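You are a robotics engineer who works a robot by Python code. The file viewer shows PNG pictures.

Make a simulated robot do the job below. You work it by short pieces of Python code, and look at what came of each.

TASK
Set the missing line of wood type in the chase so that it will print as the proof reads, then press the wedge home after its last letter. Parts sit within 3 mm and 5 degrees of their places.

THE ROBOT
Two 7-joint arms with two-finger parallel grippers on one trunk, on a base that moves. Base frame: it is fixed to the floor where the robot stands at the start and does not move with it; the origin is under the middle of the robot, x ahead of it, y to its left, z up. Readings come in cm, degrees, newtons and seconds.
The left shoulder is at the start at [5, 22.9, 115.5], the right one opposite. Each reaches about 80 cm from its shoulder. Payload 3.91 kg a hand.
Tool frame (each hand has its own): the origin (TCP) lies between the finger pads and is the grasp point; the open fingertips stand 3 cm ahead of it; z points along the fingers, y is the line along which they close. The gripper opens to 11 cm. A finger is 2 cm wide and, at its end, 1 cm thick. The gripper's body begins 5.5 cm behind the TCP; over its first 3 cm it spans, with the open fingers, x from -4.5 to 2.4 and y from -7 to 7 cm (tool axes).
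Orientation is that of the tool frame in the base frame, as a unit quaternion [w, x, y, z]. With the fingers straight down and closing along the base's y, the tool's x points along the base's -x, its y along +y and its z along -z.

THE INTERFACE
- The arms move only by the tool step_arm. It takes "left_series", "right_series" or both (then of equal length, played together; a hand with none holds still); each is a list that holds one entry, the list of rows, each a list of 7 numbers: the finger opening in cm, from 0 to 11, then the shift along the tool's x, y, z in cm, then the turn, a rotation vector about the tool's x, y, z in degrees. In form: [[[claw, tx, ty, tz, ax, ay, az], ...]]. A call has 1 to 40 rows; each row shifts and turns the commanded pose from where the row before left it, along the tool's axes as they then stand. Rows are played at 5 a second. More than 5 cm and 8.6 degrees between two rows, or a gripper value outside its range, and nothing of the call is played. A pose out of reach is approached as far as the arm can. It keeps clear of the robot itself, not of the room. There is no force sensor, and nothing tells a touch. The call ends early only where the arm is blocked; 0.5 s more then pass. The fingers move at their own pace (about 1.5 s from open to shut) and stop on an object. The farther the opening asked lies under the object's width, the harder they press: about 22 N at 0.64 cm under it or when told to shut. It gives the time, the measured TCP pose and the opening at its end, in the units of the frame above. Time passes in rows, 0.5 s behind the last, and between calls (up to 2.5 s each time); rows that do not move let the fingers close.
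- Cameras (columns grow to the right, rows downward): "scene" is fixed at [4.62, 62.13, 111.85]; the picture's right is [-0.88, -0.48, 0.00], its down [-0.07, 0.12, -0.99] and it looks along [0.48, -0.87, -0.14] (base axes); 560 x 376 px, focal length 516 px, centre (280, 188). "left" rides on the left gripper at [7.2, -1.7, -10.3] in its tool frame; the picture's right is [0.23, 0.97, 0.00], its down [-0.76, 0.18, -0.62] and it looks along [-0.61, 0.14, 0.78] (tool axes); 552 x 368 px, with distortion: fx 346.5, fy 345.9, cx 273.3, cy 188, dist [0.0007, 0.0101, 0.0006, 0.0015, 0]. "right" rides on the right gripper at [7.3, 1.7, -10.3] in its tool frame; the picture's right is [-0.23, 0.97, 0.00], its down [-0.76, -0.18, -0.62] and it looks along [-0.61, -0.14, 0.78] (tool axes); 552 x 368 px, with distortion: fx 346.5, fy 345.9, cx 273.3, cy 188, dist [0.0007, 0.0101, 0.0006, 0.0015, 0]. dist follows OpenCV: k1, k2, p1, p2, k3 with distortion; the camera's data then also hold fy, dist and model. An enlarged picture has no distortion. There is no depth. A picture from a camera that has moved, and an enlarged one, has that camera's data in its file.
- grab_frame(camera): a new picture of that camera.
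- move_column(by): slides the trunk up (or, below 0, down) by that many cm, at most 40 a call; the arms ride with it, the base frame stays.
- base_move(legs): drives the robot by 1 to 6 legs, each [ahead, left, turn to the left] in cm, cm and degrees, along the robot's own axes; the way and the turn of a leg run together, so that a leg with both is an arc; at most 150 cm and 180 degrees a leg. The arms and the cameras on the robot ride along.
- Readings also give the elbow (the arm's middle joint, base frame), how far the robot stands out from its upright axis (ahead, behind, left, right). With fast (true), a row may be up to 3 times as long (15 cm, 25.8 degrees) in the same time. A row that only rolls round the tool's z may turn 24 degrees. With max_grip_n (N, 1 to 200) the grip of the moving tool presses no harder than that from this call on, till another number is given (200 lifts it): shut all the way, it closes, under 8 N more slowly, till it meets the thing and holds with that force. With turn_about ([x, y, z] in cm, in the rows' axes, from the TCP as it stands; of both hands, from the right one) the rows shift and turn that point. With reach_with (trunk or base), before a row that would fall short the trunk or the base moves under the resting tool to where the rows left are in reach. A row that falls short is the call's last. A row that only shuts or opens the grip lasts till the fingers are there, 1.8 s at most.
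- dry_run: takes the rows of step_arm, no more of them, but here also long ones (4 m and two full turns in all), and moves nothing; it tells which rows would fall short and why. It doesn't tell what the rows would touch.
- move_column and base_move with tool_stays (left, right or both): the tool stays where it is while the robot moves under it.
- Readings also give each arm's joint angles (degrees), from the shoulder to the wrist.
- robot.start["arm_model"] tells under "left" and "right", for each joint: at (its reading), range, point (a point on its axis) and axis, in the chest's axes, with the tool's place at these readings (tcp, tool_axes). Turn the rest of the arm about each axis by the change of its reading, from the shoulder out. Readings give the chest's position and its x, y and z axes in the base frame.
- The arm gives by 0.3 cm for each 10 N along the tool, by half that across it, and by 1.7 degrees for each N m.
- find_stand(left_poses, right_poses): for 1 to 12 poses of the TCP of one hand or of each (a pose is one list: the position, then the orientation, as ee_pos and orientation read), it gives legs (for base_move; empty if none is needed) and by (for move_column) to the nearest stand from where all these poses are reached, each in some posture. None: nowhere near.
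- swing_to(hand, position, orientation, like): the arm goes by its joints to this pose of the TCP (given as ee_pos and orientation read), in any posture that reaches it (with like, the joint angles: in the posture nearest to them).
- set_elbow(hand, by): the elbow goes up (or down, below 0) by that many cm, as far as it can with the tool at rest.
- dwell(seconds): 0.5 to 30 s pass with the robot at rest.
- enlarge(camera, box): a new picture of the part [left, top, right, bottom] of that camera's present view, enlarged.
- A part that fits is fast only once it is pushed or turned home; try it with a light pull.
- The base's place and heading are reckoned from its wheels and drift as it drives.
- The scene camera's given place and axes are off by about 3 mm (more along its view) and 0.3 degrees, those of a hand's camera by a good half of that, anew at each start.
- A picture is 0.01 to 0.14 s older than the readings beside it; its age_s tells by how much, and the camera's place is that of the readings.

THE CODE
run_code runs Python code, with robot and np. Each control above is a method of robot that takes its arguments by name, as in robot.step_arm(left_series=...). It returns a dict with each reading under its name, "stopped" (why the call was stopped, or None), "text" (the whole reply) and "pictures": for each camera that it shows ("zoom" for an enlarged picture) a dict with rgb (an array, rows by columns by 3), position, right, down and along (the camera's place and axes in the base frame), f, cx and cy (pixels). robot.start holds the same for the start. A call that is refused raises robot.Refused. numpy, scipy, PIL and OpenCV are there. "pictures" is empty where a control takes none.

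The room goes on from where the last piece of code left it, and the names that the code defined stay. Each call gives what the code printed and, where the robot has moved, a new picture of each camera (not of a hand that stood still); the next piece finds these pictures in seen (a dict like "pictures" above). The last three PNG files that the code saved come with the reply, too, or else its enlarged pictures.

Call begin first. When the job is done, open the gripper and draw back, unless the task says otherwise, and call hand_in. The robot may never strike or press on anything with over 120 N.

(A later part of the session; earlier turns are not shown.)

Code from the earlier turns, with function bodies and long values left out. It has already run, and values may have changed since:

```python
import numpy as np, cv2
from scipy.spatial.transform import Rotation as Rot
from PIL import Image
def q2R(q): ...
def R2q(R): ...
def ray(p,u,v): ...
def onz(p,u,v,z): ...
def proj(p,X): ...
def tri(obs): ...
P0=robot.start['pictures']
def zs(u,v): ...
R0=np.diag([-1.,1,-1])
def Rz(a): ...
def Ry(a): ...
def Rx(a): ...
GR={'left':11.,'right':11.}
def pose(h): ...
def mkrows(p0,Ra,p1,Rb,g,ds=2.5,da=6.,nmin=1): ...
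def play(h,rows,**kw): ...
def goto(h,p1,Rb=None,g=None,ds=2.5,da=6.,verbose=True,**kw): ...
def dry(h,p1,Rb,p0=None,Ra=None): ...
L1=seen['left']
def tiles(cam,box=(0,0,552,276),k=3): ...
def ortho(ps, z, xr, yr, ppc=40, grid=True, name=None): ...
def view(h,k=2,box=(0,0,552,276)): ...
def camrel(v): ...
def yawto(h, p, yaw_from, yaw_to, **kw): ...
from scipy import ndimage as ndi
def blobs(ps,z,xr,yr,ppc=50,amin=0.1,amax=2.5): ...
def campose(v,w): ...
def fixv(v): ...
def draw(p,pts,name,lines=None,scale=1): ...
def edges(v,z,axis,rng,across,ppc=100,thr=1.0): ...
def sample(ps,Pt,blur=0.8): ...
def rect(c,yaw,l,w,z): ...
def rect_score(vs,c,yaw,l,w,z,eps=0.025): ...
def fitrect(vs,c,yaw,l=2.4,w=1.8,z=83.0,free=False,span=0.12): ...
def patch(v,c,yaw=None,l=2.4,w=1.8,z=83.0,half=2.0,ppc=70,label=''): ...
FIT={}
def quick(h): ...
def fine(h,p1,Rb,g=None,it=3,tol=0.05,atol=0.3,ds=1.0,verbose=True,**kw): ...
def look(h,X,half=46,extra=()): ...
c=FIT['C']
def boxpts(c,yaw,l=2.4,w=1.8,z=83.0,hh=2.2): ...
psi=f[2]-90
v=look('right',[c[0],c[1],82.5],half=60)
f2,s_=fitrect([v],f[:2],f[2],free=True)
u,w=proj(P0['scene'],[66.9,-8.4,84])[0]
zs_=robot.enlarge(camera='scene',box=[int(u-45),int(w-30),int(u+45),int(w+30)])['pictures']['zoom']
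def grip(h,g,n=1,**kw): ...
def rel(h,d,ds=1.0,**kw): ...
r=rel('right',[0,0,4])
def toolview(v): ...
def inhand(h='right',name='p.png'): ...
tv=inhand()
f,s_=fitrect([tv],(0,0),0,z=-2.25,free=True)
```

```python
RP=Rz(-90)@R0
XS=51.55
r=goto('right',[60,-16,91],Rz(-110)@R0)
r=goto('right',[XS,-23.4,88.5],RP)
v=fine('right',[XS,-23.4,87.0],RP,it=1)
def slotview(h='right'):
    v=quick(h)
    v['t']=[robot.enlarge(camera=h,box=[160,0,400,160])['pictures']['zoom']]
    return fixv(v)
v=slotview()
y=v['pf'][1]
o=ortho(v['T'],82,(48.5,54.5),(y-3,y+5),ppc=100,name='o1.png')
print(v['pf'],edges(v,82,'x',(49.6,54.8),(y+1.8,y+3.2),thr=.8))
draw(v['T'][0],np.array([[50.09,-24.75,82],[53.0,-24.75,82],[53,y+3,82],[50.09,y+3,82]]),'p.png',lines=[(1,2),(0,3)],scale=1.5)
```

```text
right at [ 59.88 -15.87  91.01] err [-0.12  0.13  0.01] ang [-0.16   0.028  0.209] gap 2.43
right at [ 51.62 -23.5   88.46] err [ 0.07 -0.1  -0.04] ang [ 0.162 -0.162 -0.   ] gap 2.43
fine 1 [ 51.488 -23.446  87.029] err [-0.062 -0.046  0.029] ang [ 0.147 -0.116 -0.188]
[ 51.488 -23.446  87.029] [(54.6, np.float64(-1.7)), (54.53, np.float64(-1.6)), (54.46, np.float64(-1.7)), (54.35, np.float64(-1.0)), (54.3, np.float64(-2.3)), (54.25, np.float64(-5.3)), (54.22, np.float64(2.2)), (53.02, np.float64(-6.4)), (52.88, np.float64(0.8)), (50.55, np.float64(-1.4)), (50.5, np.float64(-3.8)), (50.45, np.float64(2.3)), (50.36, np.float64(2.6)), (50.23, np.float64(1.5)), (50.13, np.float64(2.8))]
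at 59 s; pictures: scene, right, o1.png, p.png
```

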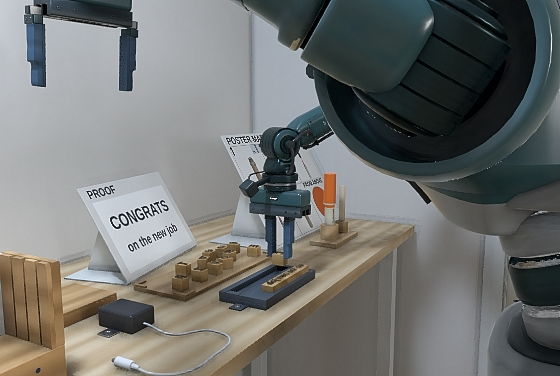

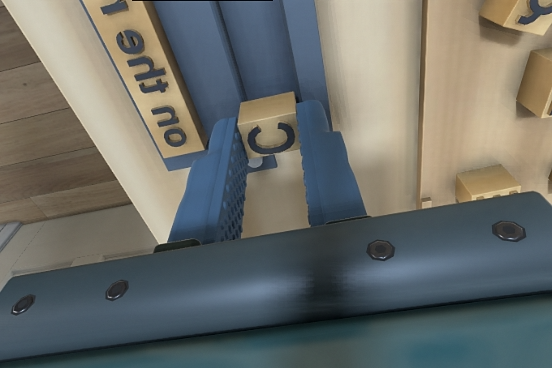

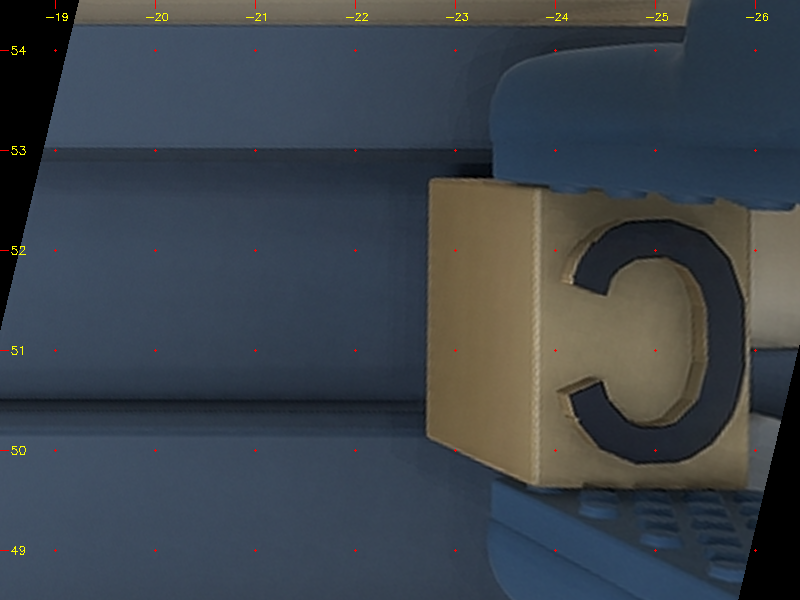

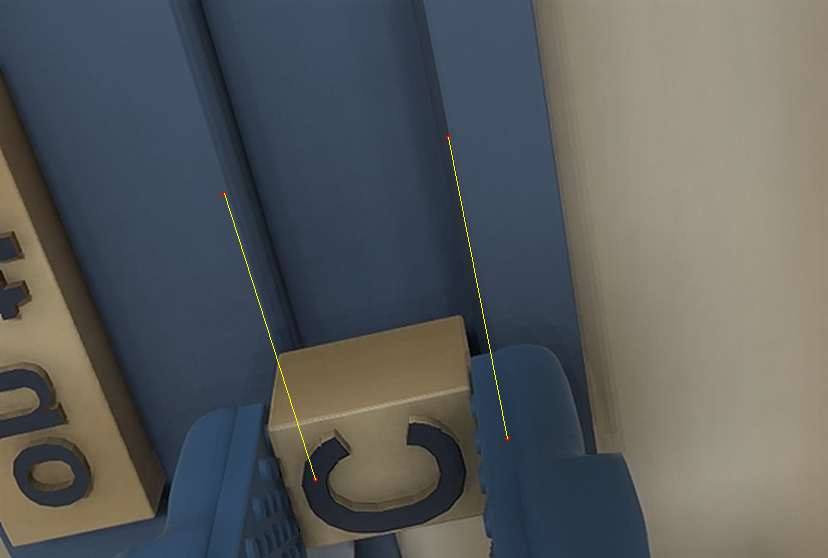

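```python
def letter_edges(v):
    # front bottom edge, front top edge, rear top edge of the held block, as tool-x on the plane 2.3 below the TCP
    tv=toolview(v)
    return [(a,float(b)) for a,b in edges(tv,-2.3,'y',(-1.5,2.4),(-0.15,0.35),thr=1.5)]
def slot_dx(v,y0=1.8,y1=3.2):
    y=v['pf'][1];e=edges(v,82,'x',(49.6,54.8),(y+y0,y+y1),thr=.8)
    a=min([q for q in e if abs(q[0]-53.0)<.25],key=lambda q:q[1])[0]
    b=min([q for q in e if abs(q[0]-(a-2.9))<.09 and q[1]>0],key=lambda q:abs(q[0]-(a-2.9)),default=(a-2.9,))[0]
    return (a+b)/2-v['pf'][0],a,b
print(letter_edges(v),slot_dx(v))
r=rel('right',[0.085,0,-0.35])
v=slotview();print(v['pf'],letter_edges(v),slot_dx(v))
dx=slot_dx(v)[0]
r=rel('right',[dx,0,85.4-v['pf'][2]],ds=0.3)
v=slotview();print(v['pf'],letter_edges(v),slot_dx(v),r['right_finger_gap'])
Image.fromarray(v['T'][0]['rgb']).save('p.png')
def szoom(X,name='s.png',half=30):
    u,w=proj(P0['scene'],X)[0]
    z=robot.enlarge(camera='scene',box=[int(u-half*1.5),int(w-half),int(u-half*1.5)+int(3*half),int(w-half)+2*half])['pictures']['zoom']
    if name: Image.fromarray(z['rgb']).save(name)
    return z
z=szoom([51.5,-22,83])
```

```text
[(1.88, 10.8), (0.99, 7.8), (0.94, -8.3), (-0.31, -4.6), (-0.4, 1.9), (-0.44, -9.5), (-0.71, -2.7), (-0.75, 17.1)] (np.float64(0.08652019083552176), 53.02, 50.13)
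[ 51.555 -23.396  86.72 ] [(1.88, 10.8), (0.99, 8.6), (0.94, -8.4), (-0.31, -4.8), (-0.4, 2.1), (-0.44, -10.1), (-0.71, -2.9), (-0.75, 18.6), (-0.79, -12.8), (-0.83, 17.0), (-0.88, -2.4)] (np.float64(-0.00954235747587262), 52.99, 50.1)
[ 51.615 -23.391  85.323] [(1.88, 3.3), (0.99, 10.8), (0.94, -7.7), (-0.31, -5.2), (-0.35, 1.6), (-0.4, 2.1), (-0.44, -9.5), (-0.71, -2.8), (-0.75, 18.7), (-0.79, -13.8), (-0.83, 1.5)] (np.float64(-0.04037018009466209), 53.02, 50.13) 2.43
at 61 s; pictures: scene, right, p.png, s.png
```

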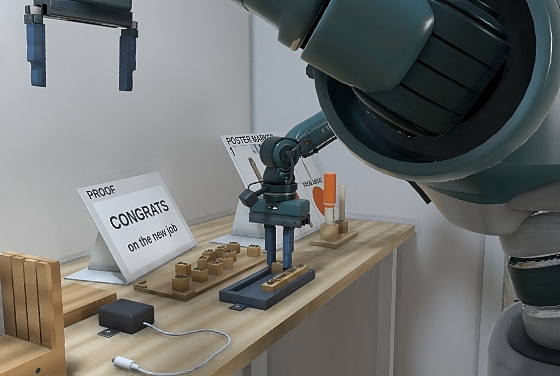

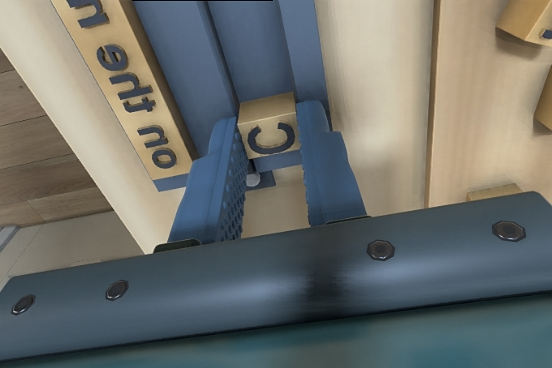

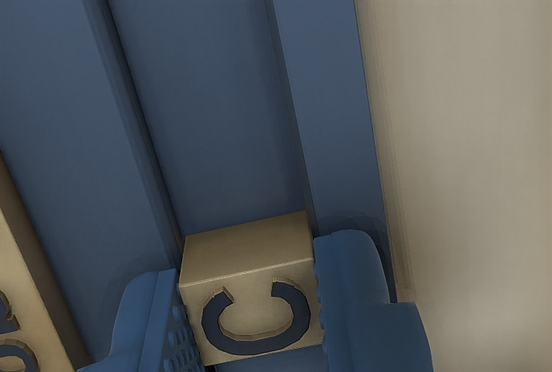

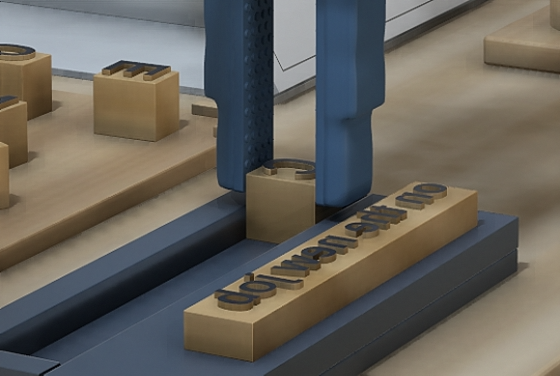

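```python
r=rel('right',[-0.02,-0.25,-0.03],ds=0.15)
v=slotview();print(v['pf'],letter_edges(v),slot_dx(v))
r=rel('right',[0,-0.12,0],ds=0.15)
v=slotview();print(v['pf'],letter_edges(v),slot_dx(v))
o=ortho(v['T'],82,(48.5,54.5),(-27,-19),ppc=100,name='o1.png')
```

```text
[ 51.639 -23.683  85.238] [(1.88, 3.7), (0.99, 11.3), (0.94, -8.2), (-0.22, -1.6), (-0.31, -5.2), (-0.35, 1.6), (-0.4, 2.1), (-0.44, -10.2), (-0.71, -2.9), (-0.75, 19.6), (-0.79, -14.2), (-0.83, 1.6)] (np.float64(-0.019280831388883257), 53.05, 50.19)
[ 51.598 -23.811  85.44 ] [(1.88, 5.5), (0.99, 11.8), (0.94, -8.7), (-0.22, -1.6), (-0.31, -5.5), (-0.35, 1.7), (-0.4, 2.3), (-0.44, -11.0), (-0.71, -3.2), (-0.75, 20.9), (-0.79, -15.0), (-0.83, 1.7), (-1.12, -1.6)] (np.float64(-0.0029736681204468596), 53.03, 50.16)
at 62 s; pictures: scene, right, o1.png
```

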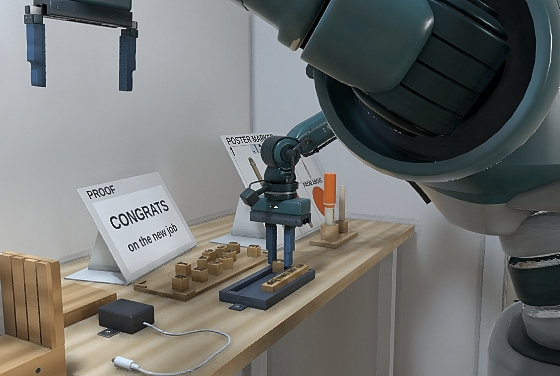

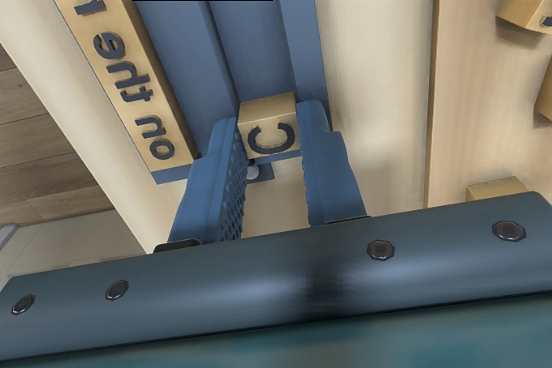

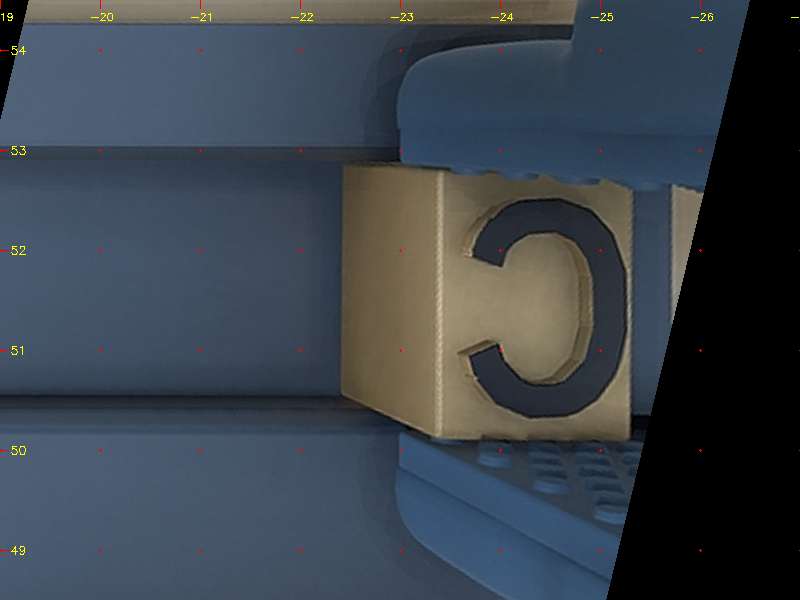

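```python
r=grip('right',3.4,n=2)
r=rel('right',[0,0,4],ds=1.0)
r=goto('right',[51.5,-27,92],Rx(22)@Rz(-77)@R0)
v=quick('right');v=look('right',[51.55,-23,82.5],half=46)
print(v['F']['position'])
o=ortho(v['T'],82,(49,54.5),(-26.5,-20),ppc=100,name='o1.png')
print(edges(v,82,'y',(-26.2,-22),(52.55,52.65),thr=.8))
```

```text
gap 3.42
right at [ 51.4  -27.05  92.1 ] err [-0.1  -0.05  0.1 ] ang [0.149 0.062 0.002] gap 3.42
[ 51.519 -23.993 104.685]
[(-22.77, np.float64(30.2)), (-22.82, np.float64(-4.1)), (-23.07, np.float64(-1.2)), (-23.14, np.float64(-0.8)), (-23.34, np.float64(-4.1)), (-23.39, np.float64(-3.5)), (-23.46, np.float64(-1.5)), (-23.84, np.float64(1.5)), (-23.98, np.float64(3.9)), (-24.04, np.float64(2.4)), (-24.66, np.float64(-21.6)), (-24.8, np.float64(2.0)), (-24.87, np.float64(5.4)), (-24.95, np.float64(1.9)), (-25.2, np.float64(2.9))]
at 65 s; pictures: scene, right, o1.png
```

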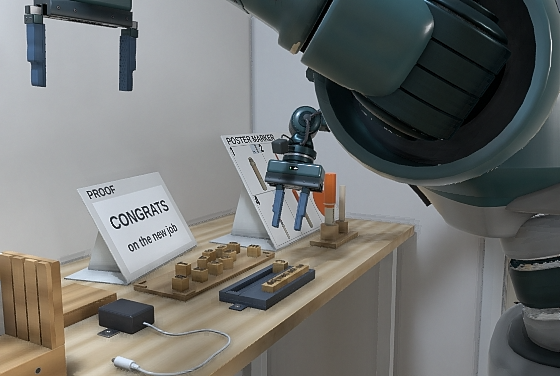

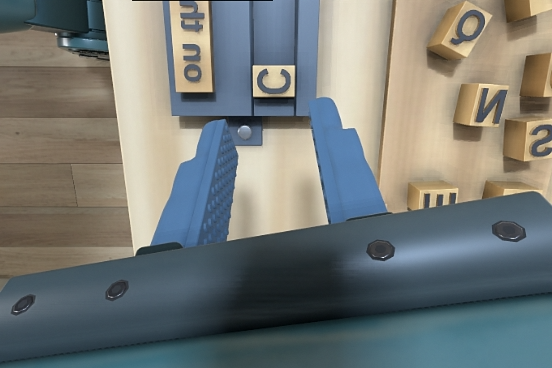

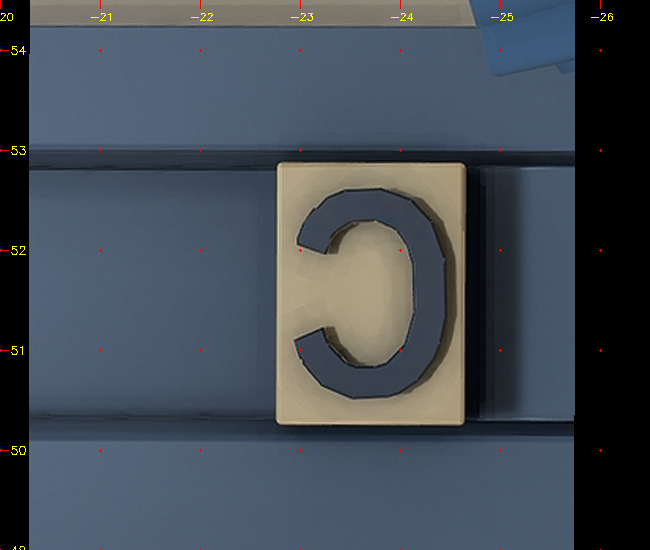

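```python
def curyaw(h='right'):
    R=pose(h)[1];a=np.degrees(np.arctan2(-R[1,0],-R[0,0]))
    return a
def travel(p,psi,g=None,z=91.5,h='right'):
    # psi in (-275, 30): keeps to the wrist's range
    a=curyaw(h)
    if a>45: a-=360
    p0,_=pose(h)
    if p0[2]<z-0.5: rel(h,[0,0,z-p0[2]],ds=1.5)
    if g is not None: GR[h]=g
    return yawto(h,[p[0],p[1],z],a,psi,ds=2.5,da=7)
def hover(k,c,yaw,g=4.0):
    psi=yaw-90
    if psi>30: psi-=360
    r=travel(c,psi,g=g)
    print(r['right_joint angles'])
    v=fine('right',[c[0],c[1],88],Rz(psi)@R0,it=1)
    v=look('right',[c[0],c[1],82.5])
    f,s_=fitrect([v],c[:2],yaw,l=2.5,w=1.8,z=82.95);print(k,f,s_)
    draw(v['T'][0],boxpts(f[:2],f[2],2.5,1.8,82.95,2.15),'p.png',scale=1.5)
    Image.fromarray(patch(v,f[:2],f[2],2.5,1.8,82.95,ppc=110,label=k)).save('o1.png')
    return v,f
v,f=hover('O',FIT['O'][:2],FIT['O'][2])
```

```text
right at [ 67.8  -31.31  91.61] err [0.035 0.092 0.11 ] ang [-0.321  0.168  0.111] gap 4.01
[99.1, 34.9, -118.7, 59.5, -71.3, 74.3, -67.9]
fine 1 [ 67.962 -31.34   87.974] err [ 0.197  0.062 -0.026] ang [-0.376 -0.02   0.164]
O [ 67.781 -31.404  -2.134] 43.97246172391079
at 68 s; pictures: scene, right, p.png, o1.png
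```

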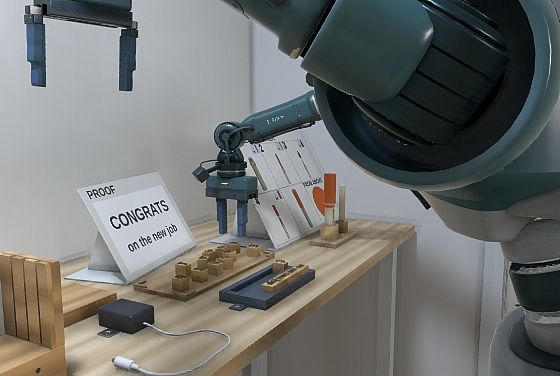

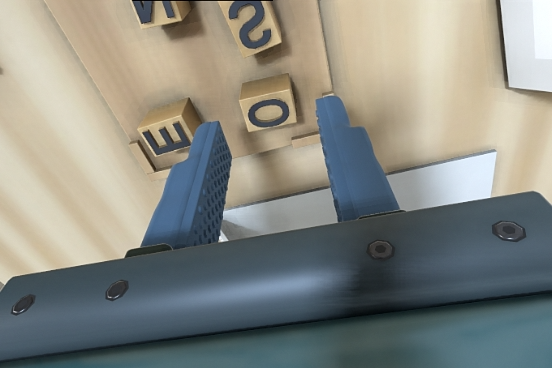

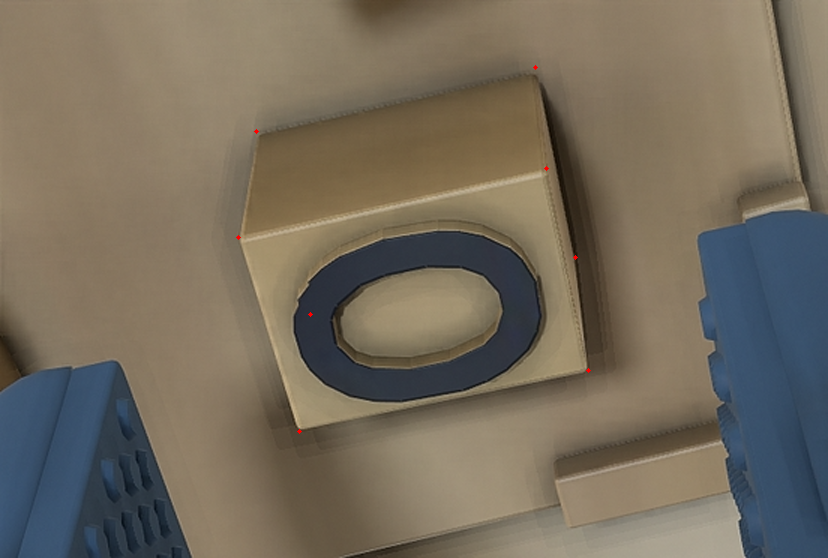

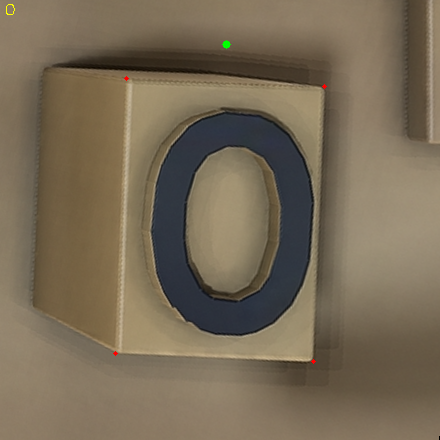

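```python
def take(v,f,g=3.6,off=(0,0)):
    psi=f[2]-90;Rb=Rz(psi)@R0;tgt=np.array([f[0]+off[0],f[1]+off[1],85.22]);GR['right']=g
    mid=tgt.copy();mid[2]=86.8
    rows=mkrows(v['pf'],v['Rf'],mid,Rb,g,0.6,2)+[[g,0,0,0,0,0,0]]+mkrows(mid,Rb,tgt,Rb,g,0.5)
    r=play('right',rows)
    v2=quick('right');print('down',v2['pf']-tgt)
    r=grip('right',0.,n=3,max_grip_n=15)
    r=rel('right',[0,0,1],ds=.5);r=rel('right',[0,0,3],ds=1.5)
    v=slotview();e=letter_edges(v);print('gap',r['right_finger_gap'],e)
    return v
def inhand_off(v):
    tv=toolview(v)
    f,s_=fitrect([tv],(0,0.05),0,l=2.5,w=1.8,z=-2.33,span=.18)
    return f,tv
def above(i,oy,gap=0.25):
    y=-23.72+1.8*i+gap-oy
    travel([XS,y],-90,z=90.)
    v=fine('right',[XS,y,87.9],RP,it=1)
    v=slotview();dx=slot_dx(v)[0]
    print(v['pf'],letter_edges(v),slot_dx(v))
    return v,y
v=take(v,f)
fi,tv=inhand_off(v);print(fi)
v,y=above(1,fi[1])
o=ortho(v['T'],82.95,(48.5,54.5),(y-4,y+4),ppc=100,name='o1.png')
z=szoom([51.5,-22,83])
```

```text
down [-0.088  0.045 -0.12 ]
gap 2.42
gap 2.42 [(1.75, -2.5), (0.86, 5.2), (0.81, -12.0), (0.74, -1.6), (0.65, 4.8), (0.58, 3.0), (0.54, -20.5), (0.28, -2.6), (0.25, 12.9), (-0.48, -4.7), (-0.62, -5.8), (-0.87, -2.1), (-0.92, 17.2), (-0.96, -5.3)]
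[-0.128 -0.043  0.313]
right at [ 51.64 -21.65  90.2 ] err [ 0.09  -0.023  0.2  ] ang [ 0.081  0.405 -0.486] gap 2.42
fine 1 [ 51.618 -21.495  87.865] err [ 0.068  0.132 -0.035] ang [-0.168 -0.287  0.062]
[ 51.618 -21.495  87.865] [(1.75, 17.4), (0.86, 7.2), (0.81, -11.3), (0.74, -1.7), (0.65, 4.1), (0.58, 3.2), (0.54, -19.8), (0.28, -2.7), (0.25, 14.0), (-0.35, -1.6), (-0.48, -5.7), (-0.62, -5.7), (-0.87, -2.2), (-0.92, 19.5), (-0.96, -12.8), (-1.0, -6.1)] (np.float64(-0.01763587939845479), 53.04, 50.16)
at 77 s; pictures: scene, right, o1.png, s.png
```

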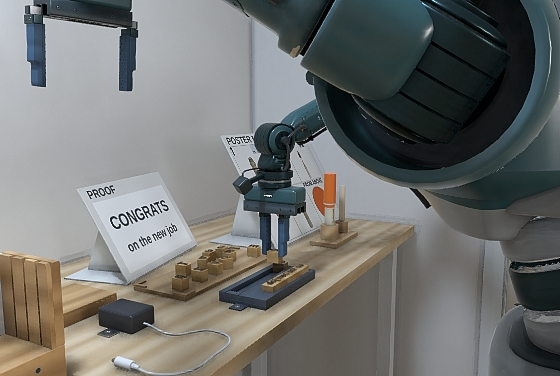

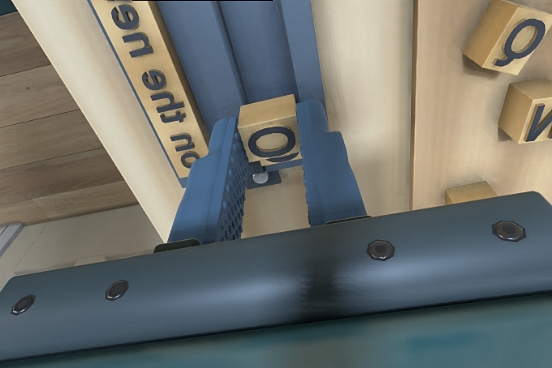

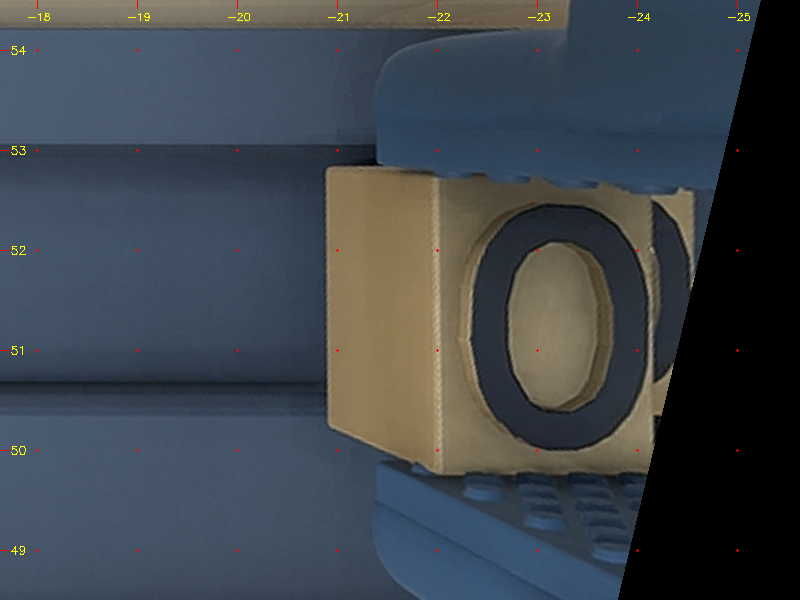

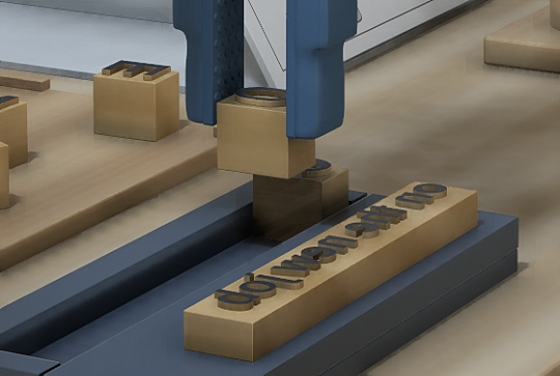

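```python
def seat(i,v,oy,front=None,over=0.04):
    if front is None: front=-22.82+1.8*(i-1)
    est=[v['pf'].copy()]
    def step(d,ds):
        nonlocal est
        r=rel('right',d,ds=ds)
        vv=slotview();est=[e+np.array(d) for e in est]+[vv['pf'].copy()]
        le=letter_edges(vv);dx=slot_dx(vv)[0]
        print('est',np.mean(est,0),'read',vv['pf'],'dx %.3f'%dx,[a for a,b in le if abs(b)>6],r['right_finger_gap'])
        return vv,dx,np.mean(est,0),r
    dx=slot_dx(v)[0]
    vv,dx,p,r=step([dx,0,86.7-v['pf'][2]],0.4)
    vv,dx,p,r=step([dx,0,85.4-p[2]],0.3)
    if r['stopped']: return None
    vv,dx,p,r=step([dx*0.5,(front+0.9-oy+0.12)-p[1],85.3-p[2]],0.15)
    vv,dx,p,r=step([dx*0.5,(front+0.9-oy-over)-p[1],0],0.1)
    return vv
def release_check(i):
    r=grip('right',3.4,n=2)
    r=rel('right',[0,0,1.5],ds=0.5);r=rel('right',[0,0,2.5],ds=1.5)
    yc=-23.72+1.8*i
    r=goto('right',[51.5,yc-3.6,92],Rx(22)@Rz(-77)@R0,g=4.5,verbose=False)
    v=quick('right');v['t']=tiles('right',box=(184,0,368,230),k=3);fixv(v)
    o=ortho(v['T'],82.95,(49,54.5),(max(-26.5,yc-8),yc+3.5),ppc=90,name='o1.png')
    print('cam',v['F']['position'],[(a,float(b)) for a,b in edges(v,82.95,'y',(max(-26,yc-7),yc+2),(52.66,52.72),thr=3)])
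    return v
vv=seat(1,v,0.0)
v=release_check(1)
```

```text
est [ 51.576 -21.544  86.704] read [ 51.553 -21.593  86.708] dx 0.062 [1.75, 0.86, 0.81, 0.54, 0.25, -0.92] 2.42
est [ 51.62  -21.545  85.393] read [ 51.584 -21.547  85.379] dx -0.009 [1.74, 0.85, 0.8, 0.54, 0.25, -0.92, -0.96] 2.42
est [ 51.615 -21.835  85.277] read [ 51.614 -21.939  85.209] dx -0.024 [0.85, 0.8, 0.54, 0.25, -0.92] 2.42
est [ 51.604 -21.948  85.265] read [ 51.604 -21.901  85.214] dx 0.011 [0.85, 0.8, 0.54, 0.25, -0.92] 2.42
gap 3.42
cam [ 51.754 -22.534 104.652] [(-20.96, 29.8), (-21.0, -6.0), (-22.73, -23.6), (-22.78, 34.5), (-22.84, -3.2), (-24.58, -20.9), (-24.63, 4.0), (-25.61, -11.0), (-25.91, 5.7)]
at 84 s; pictures: scene, right, o1.png
```

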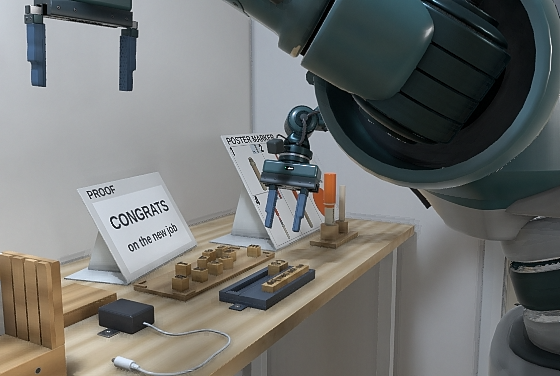

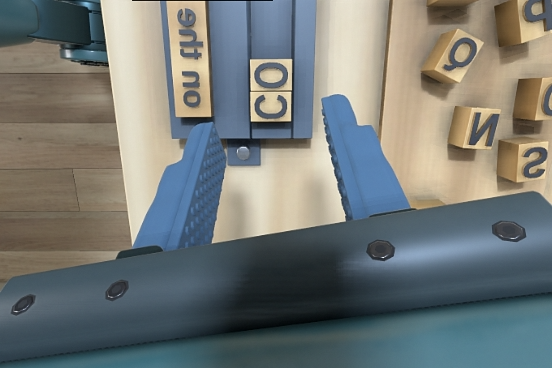

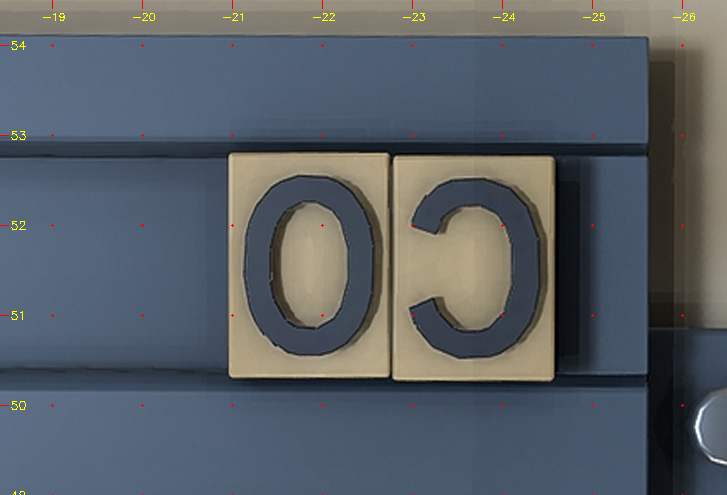

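```python
v,f=hover('N',FIT['N'][:2],FIT['N'][2]-180)
def upright(v,f,z=83.12,ppc=130,half=1.5):
    n=int(2*half*ppc);a=np.radians(f[2]);u=np.array([np.cos(a),np.sin(a),0]);t=np.array([-np.sin(a),np.cos(a),0])
    g=half-(np.arange(n)+.5)/ppc;T_,U_=np.meshgrid(g,g)
    Pt=np.array([f[0],f[1],z])+U_.reshape(-1,1)*u+T_.reshape(-1,1)*t
    return np.nan_to_num(sample(v['T'],Pt)).reshape(n,n,3).astype(np.uint8)
def symtest(v,f,name='o1.png'):
    im=upright(v,f);m=(im[...,2].astype(int)-im[...,0])>0
    m=ndi.binary_opening(m,iterations=2);lab,n=ndi.label(m);m=lab==(1+np.argmax(ndi.sum(m,lab,range(1,n+1))))
    ys,xs=np.nonzero(m);mm=m[ys.min():ys.max()+1,xs.min():xs.max()+1]
    print('glyph size',np.array(mm.shape)/130,'mismatch',(mm^mm[::-1,::-1]).sum()/mm.sum(),'centroid off',(np.array(ndi.center_of_mass(mm))-(np.array(mm.shape)-1)/2)/130)
    ov=np.zeros_like(im);ov[ys.min():ys.max()+1,xs.min():xs.max()+1]=np.dstack([mm,mm[::-1,::-1],mm[::-1,::-1]])*255
    Image.fromarray(np.hstack([im,ov])).save(name)
symtest(v,f)
```

```text
right at [ 64.64 -25.26  91.5 ] err [ 0.008 -0.129  0.   ] ang [ 0.229 -0.008  0.121] gap 4.04
[103.0, 34.2, -122.6, 73.5, -71.4, 69.4, 36.6]
fine 1 [ 64.699 -25.059  88.146] err [0.067 0.072 0.146] ang [-0.322 -0.21   0.133]
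N [ 64.58  -25.147 -94.048] 36.71474569084038
glyph size [2.008 1.438] mismatch 0.09894804868416329 centroid off [-0.008  0.02 ]
at 91 s; pictures: scene, right, p.png, o1.png
```

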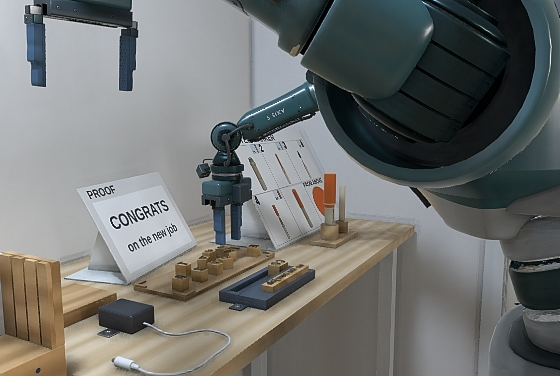

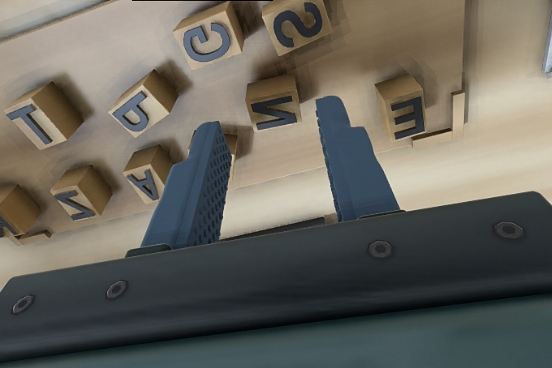

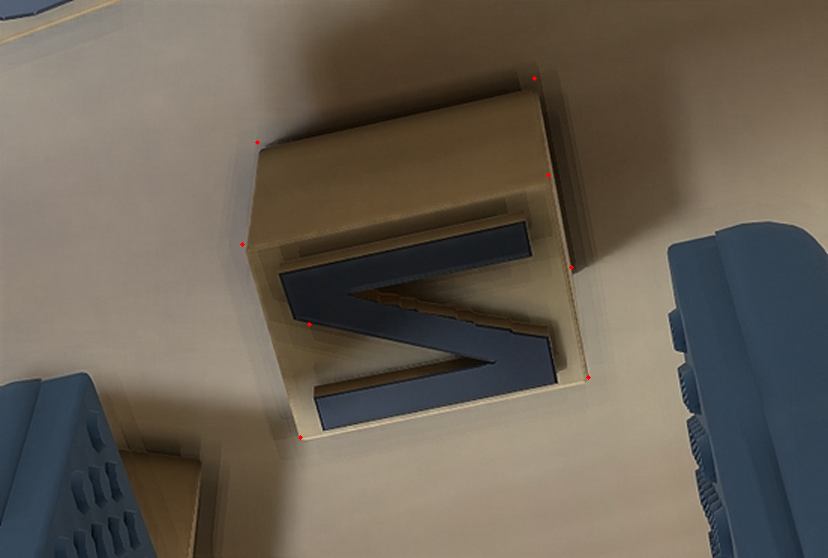

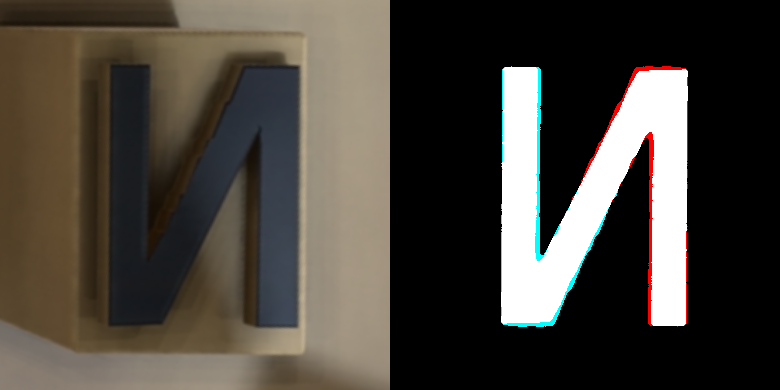

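```python
v=take(v,f)
def off_from_edges(v):
    e=letter_edges(v)
    fb=max([q for q in e if 1.4<q[0]<2.3],key=lambda q:abs(q[1]))[0]
    rt=max([q for q in e if -1.25<q[0]<-0.6],key=lambda q:abs(q[1]))[0]
    return fb,rt
v,y=above(2,0.0,gap=0.3)
print(off_from_edges(v))
o=ortho(v['T'],82.95,(48.5,54.5),(y-4,y+4),ppc=100,name='o1.png')
z=szoom([51.5,-20,83])
```

```text
down [ 0.027 -0.006 -0.089]
gap 2.42
gap 2.42 [(1.76, -10.4), (0.82, -8.5), (0.72, -1.7), (0.68, 9.2), (0.61, 2.4), (0.57, -14.0), (0.53, 1.7), (0.33, 1.8), (0.27, -3.4), (-0.5, -1.6), (-0.62, 4.0), (-0.92, 24.5)]
right at [ 51.39 -19.78  90.03] err [-0.16  0.04  0.03] ang [-0.081  0.243 -0.   ] gap 2.42
fine 1 [ 51.652 -19.908  87.84 ] err [ 0.102 -0.088 -0.06 ] ang [ 0.021 -0.164  0.03 ]
[ 51.652 -19.908  87.84 ] [(1.77, 21.2), (0.86, 6.0), (0.81, -11.3), (0.75, -1.6), (0.65, 2.9), (0.6, 4.1), (0.56, -17.7), (0.3, -3.7), (0.27, 13.8), (0.15, -1.7), (0.07, -1.7), (0.02, -2.4), (-0.04, -1.6), (-0.33, 1.8), (-0.43, 2.4), (-0.47, -5.8), (-0.5, 1.7), (-0.56, 3.0), (-0.62, -5.0), (-0.88, -3.0), (-0.91, 19.9), (-0.95, -18.5), (-0.98, 2.0), (-1.08, 16.1), (-1.12, -14.1)] (np.float64(-0.07235782005086833), 53.02, 50.14)
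(1.77, -0.91)
at 101 s; pictures: scene, right, o1.png, s.png
```

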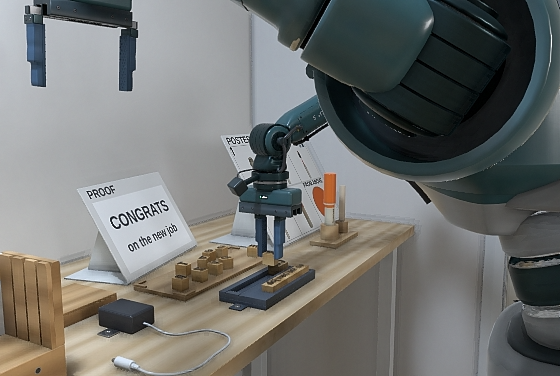

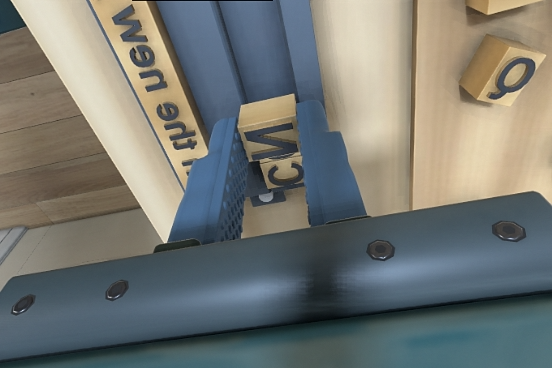

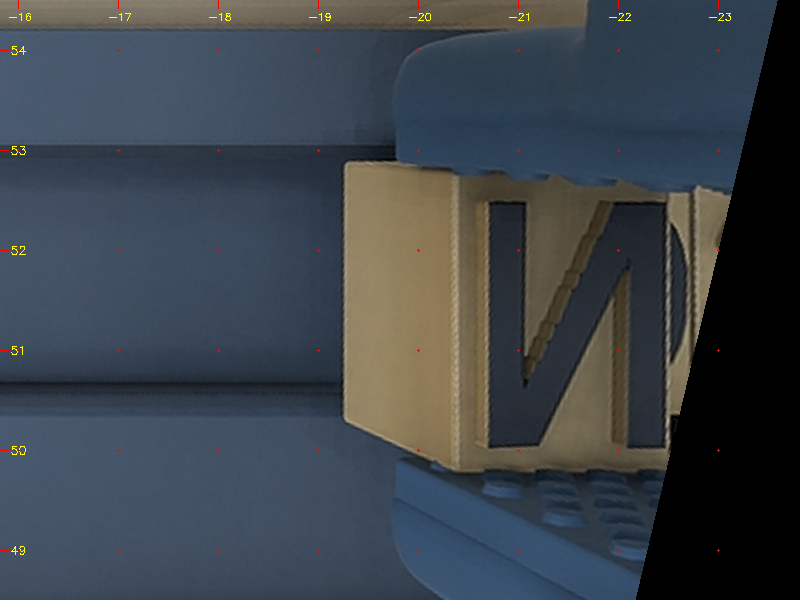

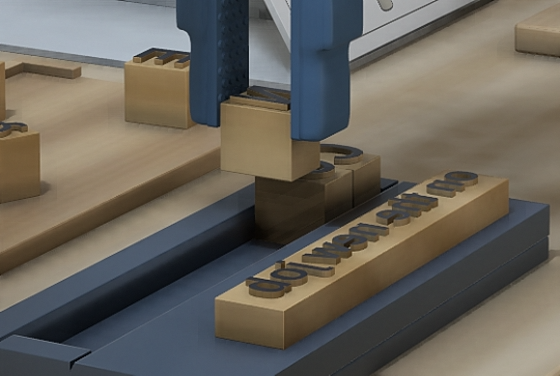

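```python
r=rel('right',[-0.07,0.15,0]);v=slotview()
vv=seat(2,v,0.0)
v=release_check(2)
```

```text
est [ 51.529 -19.802  86.7  ] read [ 51.514 -19.796  86.699] dx 0.036 [1.77, 0.86, 0.81, 0.56, 0.27, -0.91, -0.95, -0.98] 2.42
est [ 51.579 -19.809  85.44 ] read [ 51.605 -19.822  85.519] dx -0.035 [1.77, 0.86, 0.81, 0.56, 0.27, -0.91, -0.95, -1.04, -1.08] 2.42
est [ 51.567 -19.996  85.312] read [ 51.584 -19.986  85.349] dx -0.029 [1.76, 0.86, 0.81, 0.56, 0.27, -0.47, -0.91, -0.95, -1.02, -1.06] 2.42
est [ 51.548 -20.145  85.308] read [ 51.528 -20.087  85.292] dx 0.027 [1.76, 0.86, 0.81, 0.56, 0.27, -0.92] 2.42
gap 3.43
cam [ 51.812 -20.637 104.595] [(-19.25, 23.4), (-19.3, -4.7), (-21.03, -22.2), (-21.1, 24.2), (-21.14, -3.5), (-21.87, -3.9), (-22.86, -23.1), (-22.91, 26.7), (-22.95, -4.7), (-24.68, -25.6), (-24.98, 3.1), (-25.1, 3.6), (-25.63, -9.2), (-25.93, 3.8)]
at 109 s; pictures: scene, right, o1.png
```

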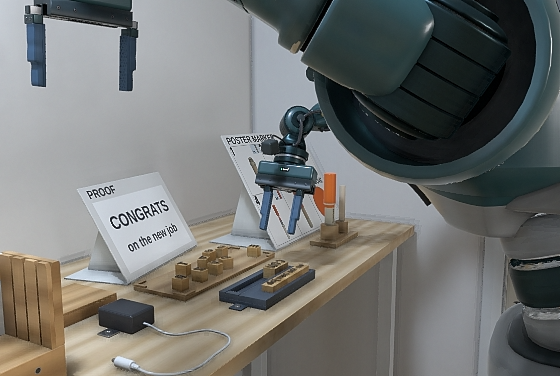

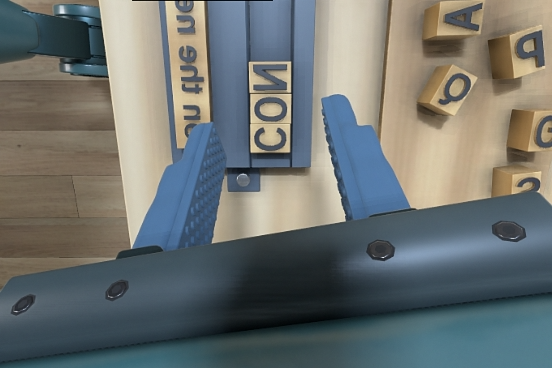

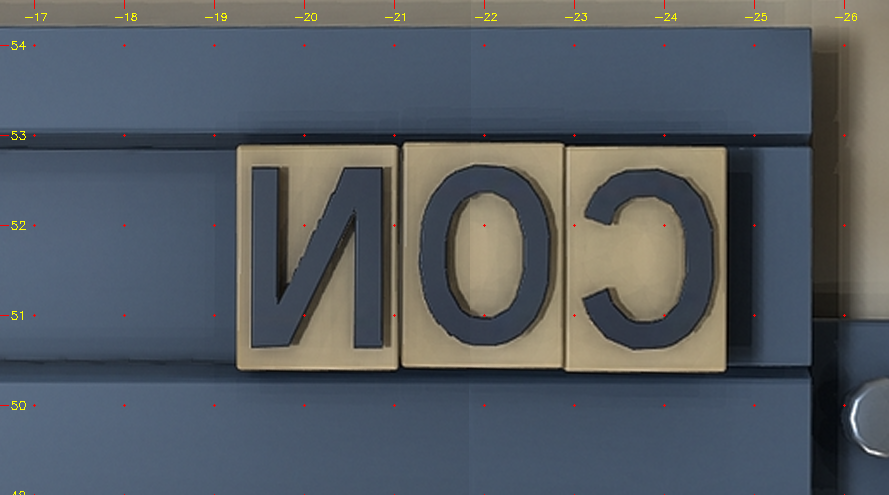

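```python
c=FIT['S'][:2];yaw=FIT['S'][2]-180
psi=yaw
r=travel(c,psi,g=3.6)
v=fine('right',[c[0],c[1],88],Rz(psi)@R0,it=1)
v=look('right',[c[0],c[1],82.5])
f,s_=fitrect([v],c,yaw,l=2.5,w=1.8,z=82.9);print(f,s_)
draw(v['T'][0],boxpts(f[:2],f[2],2.5,1.8,82.9,2.05),'p.png',scale=1.5)
symtest(v,f)
zp=robot.enlarge(camera='scene',box=[100,185,190,245])['pictures']['zoom'];Image.fromarray(zp['rgb']).save('s.png')
```

```text
right at [ 68.14 -27.03  91.43] err [-0.006  0.332 -0.07 ] ang [-0.268  0.389  0.438] gap 3.62
fine 1 [ 68.084 -27.386  87.927] err [-0.062 -0.024 -0.073] ang [-0.033 -0.151  0.004]
[ 68.186 -27.277 -83.99 ] 36.493396337040124
glyph size [1.962 1.423] mismatch 0.3563173613816388 centroid off [ 0.018 -0.024]
at 112 s; pictures: scene, right, p.png, o1.png, s.png
```

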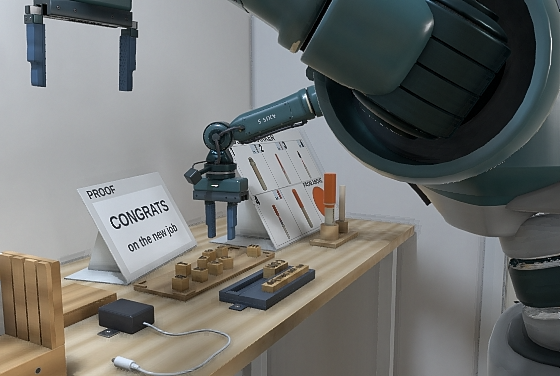

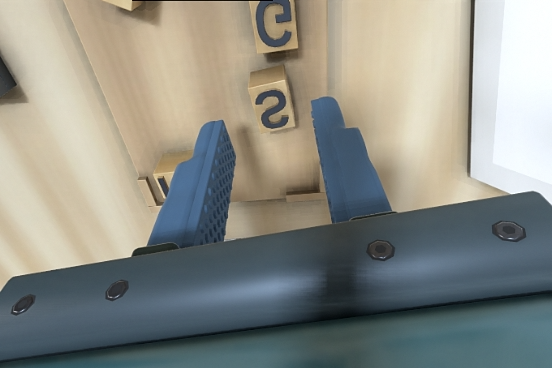

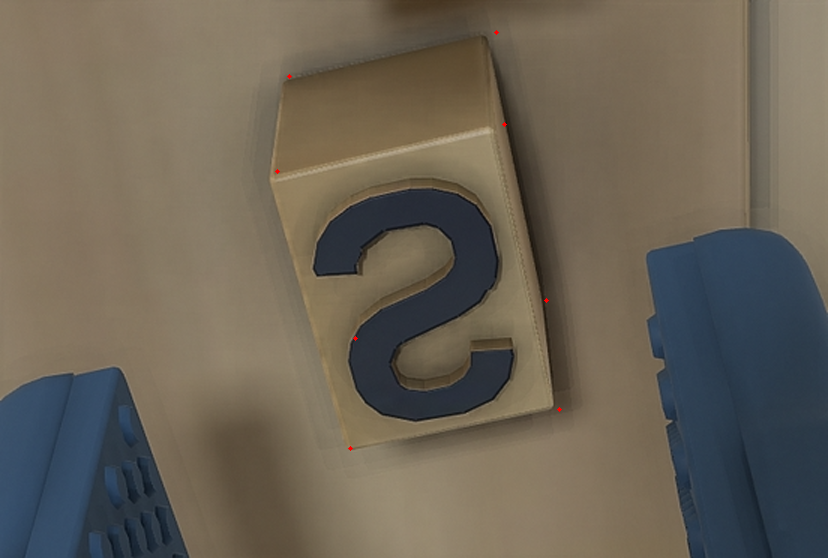

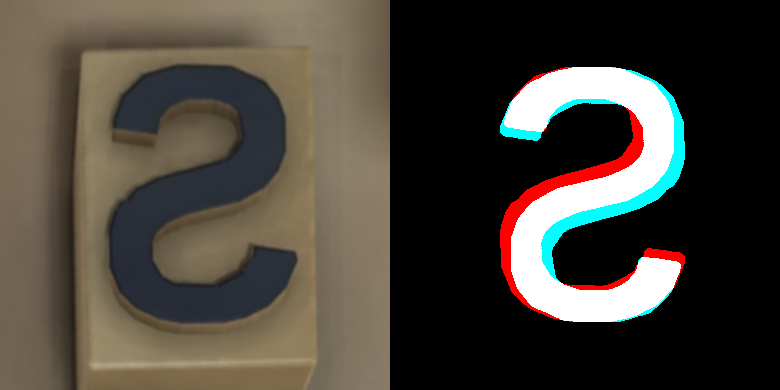

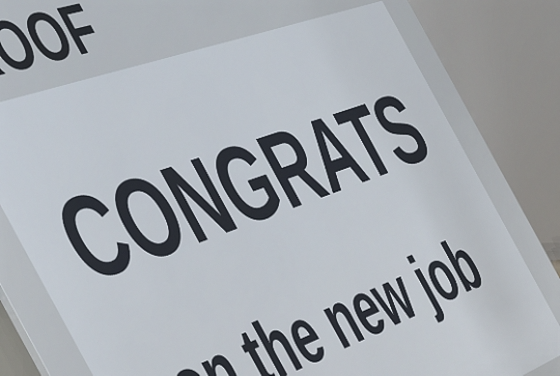

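```python
Rb=Rz(-83.5)@R0
tgt=np.array([68.15,-27.3,85.1]);mid=tgt+[0,0,1.6];GR['right']=3.2
r=play('right',mkrows(v['pf'],v['Rf'],mid,Rb,3.2,0.6,2)+mkrows(mid,Rb,tgt,Rb,3.2,0.5))
r=grip('right',0.,n=3,max_grip_n=15)
r=rel('right',[0,0,0.8],ds=.4)
r=rel('right',[-0.8,-2.7,0],ds=.7)
r=rel('right',[0,0,-0.76],ds=.25)
print(r['right_finger_gap'],r['right_ee_pos'])
r=grip('right',3.0,n=2)
r=rel('right',[0,0,1.5],ds=.5);r=rel('right',[0,0,2.5],ds=1.5)
v,f=hover('G',FIT['G'][:2],FIT['G'][2])
```

```text
gap 1.72
1.72 [67.32, -29.87, 85.28]
gap 3.03
right at [ 68.64 -23.38  91.31] err [ 0.055  0.032 -0.19 ] ang [ 0.117 -0.112  0.012] gap 4.01
[100.0, 25.3, -123.1, 58.7, -66.1, 71.0, 24.1]
fine 1 [ 68.519 -23.518  88.023] err [-0.065 -0.106  0.023] ang [ 0.056 -0.042  0.135]
G [ 68.614 -23.418 -88.058] 35.261695757213175
at 126 s; pictures: scene, right, p.png, o1.png
```

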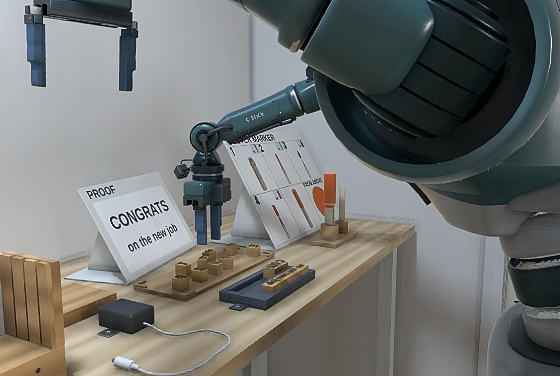

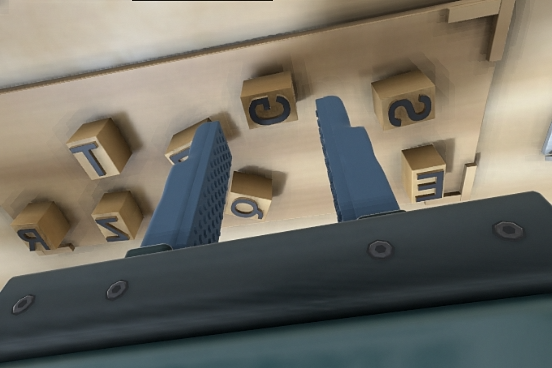

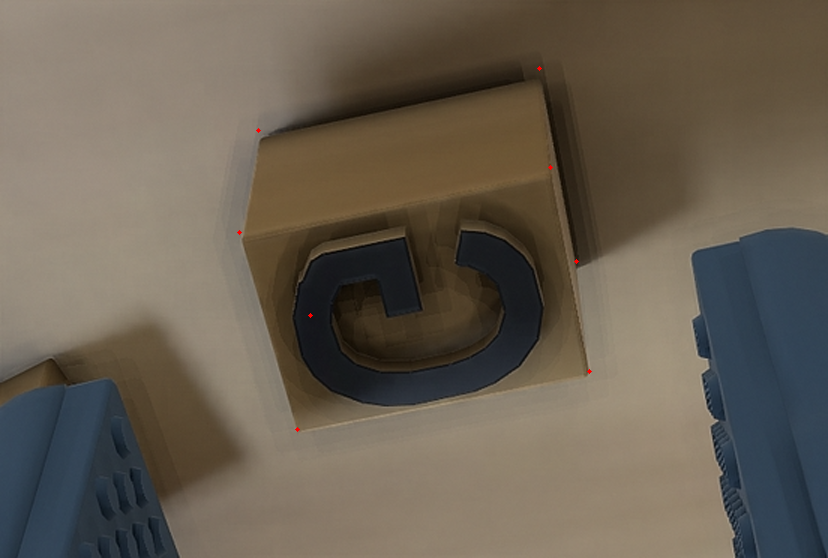

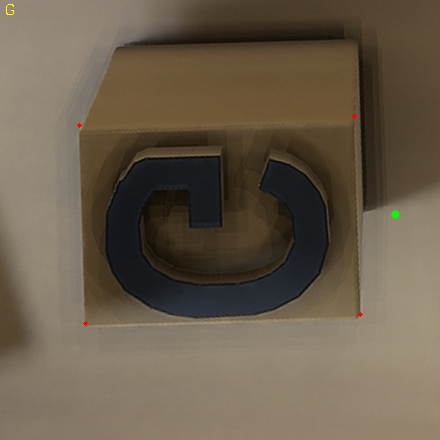

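```python
f[2]=-88.4
v=take(v,f,g=3.4)
v,y=above(3,0.0,gap=0.35)
print(off_from_edges(v))
o=ortho(v['T'],82.95,(48.5,54.5),(y-4,y+4),ppc=100,name='o1.png')
z=szoom([51.5,-18,83])
```

```text
down [-0.067  0.208  0.155]
gap 2.46
gap 2.46 [(1.76, -8.3), (0.84, -7.2), (0.69, 4.6), (0.58, -8.1), (-0.56, -2.2), (-0.6, 1.6), (-0.88, 19.6), (-1.02, -2.3), (-1.12, -1.5)]
right at [ 51.81 -17.97  90.04] err [0.26 0.   0.04] ang [-0.081 -0.243 -0.081] gap 2.46
fine 1 [ 51.473 -17.908  87.953] err [-0.077  0.062  0.053] ang [-0.081 -0.161 -0.259]
[ 51.473 -17.908  87.953] [(1.76, 17.7), (0.88, 6.7), (0.82, -9.7), (0.67, 1.7), (0.57, -7.8), (-0.06, 6.2), (-0.44, -4.7), (-0.54, 1.5), (-0.58, -6.0), (-0.83, -2.8), (-0.87, 16.6), (-0.91, -12.4), (-0.97, 3.0), (-1.0, -6.2)] (np.float64(0.08175986520234346), 53.0, 50.11)
(1.76, -0.87)
at 137 s; pictures: scene, right, o1.png, s.png
```

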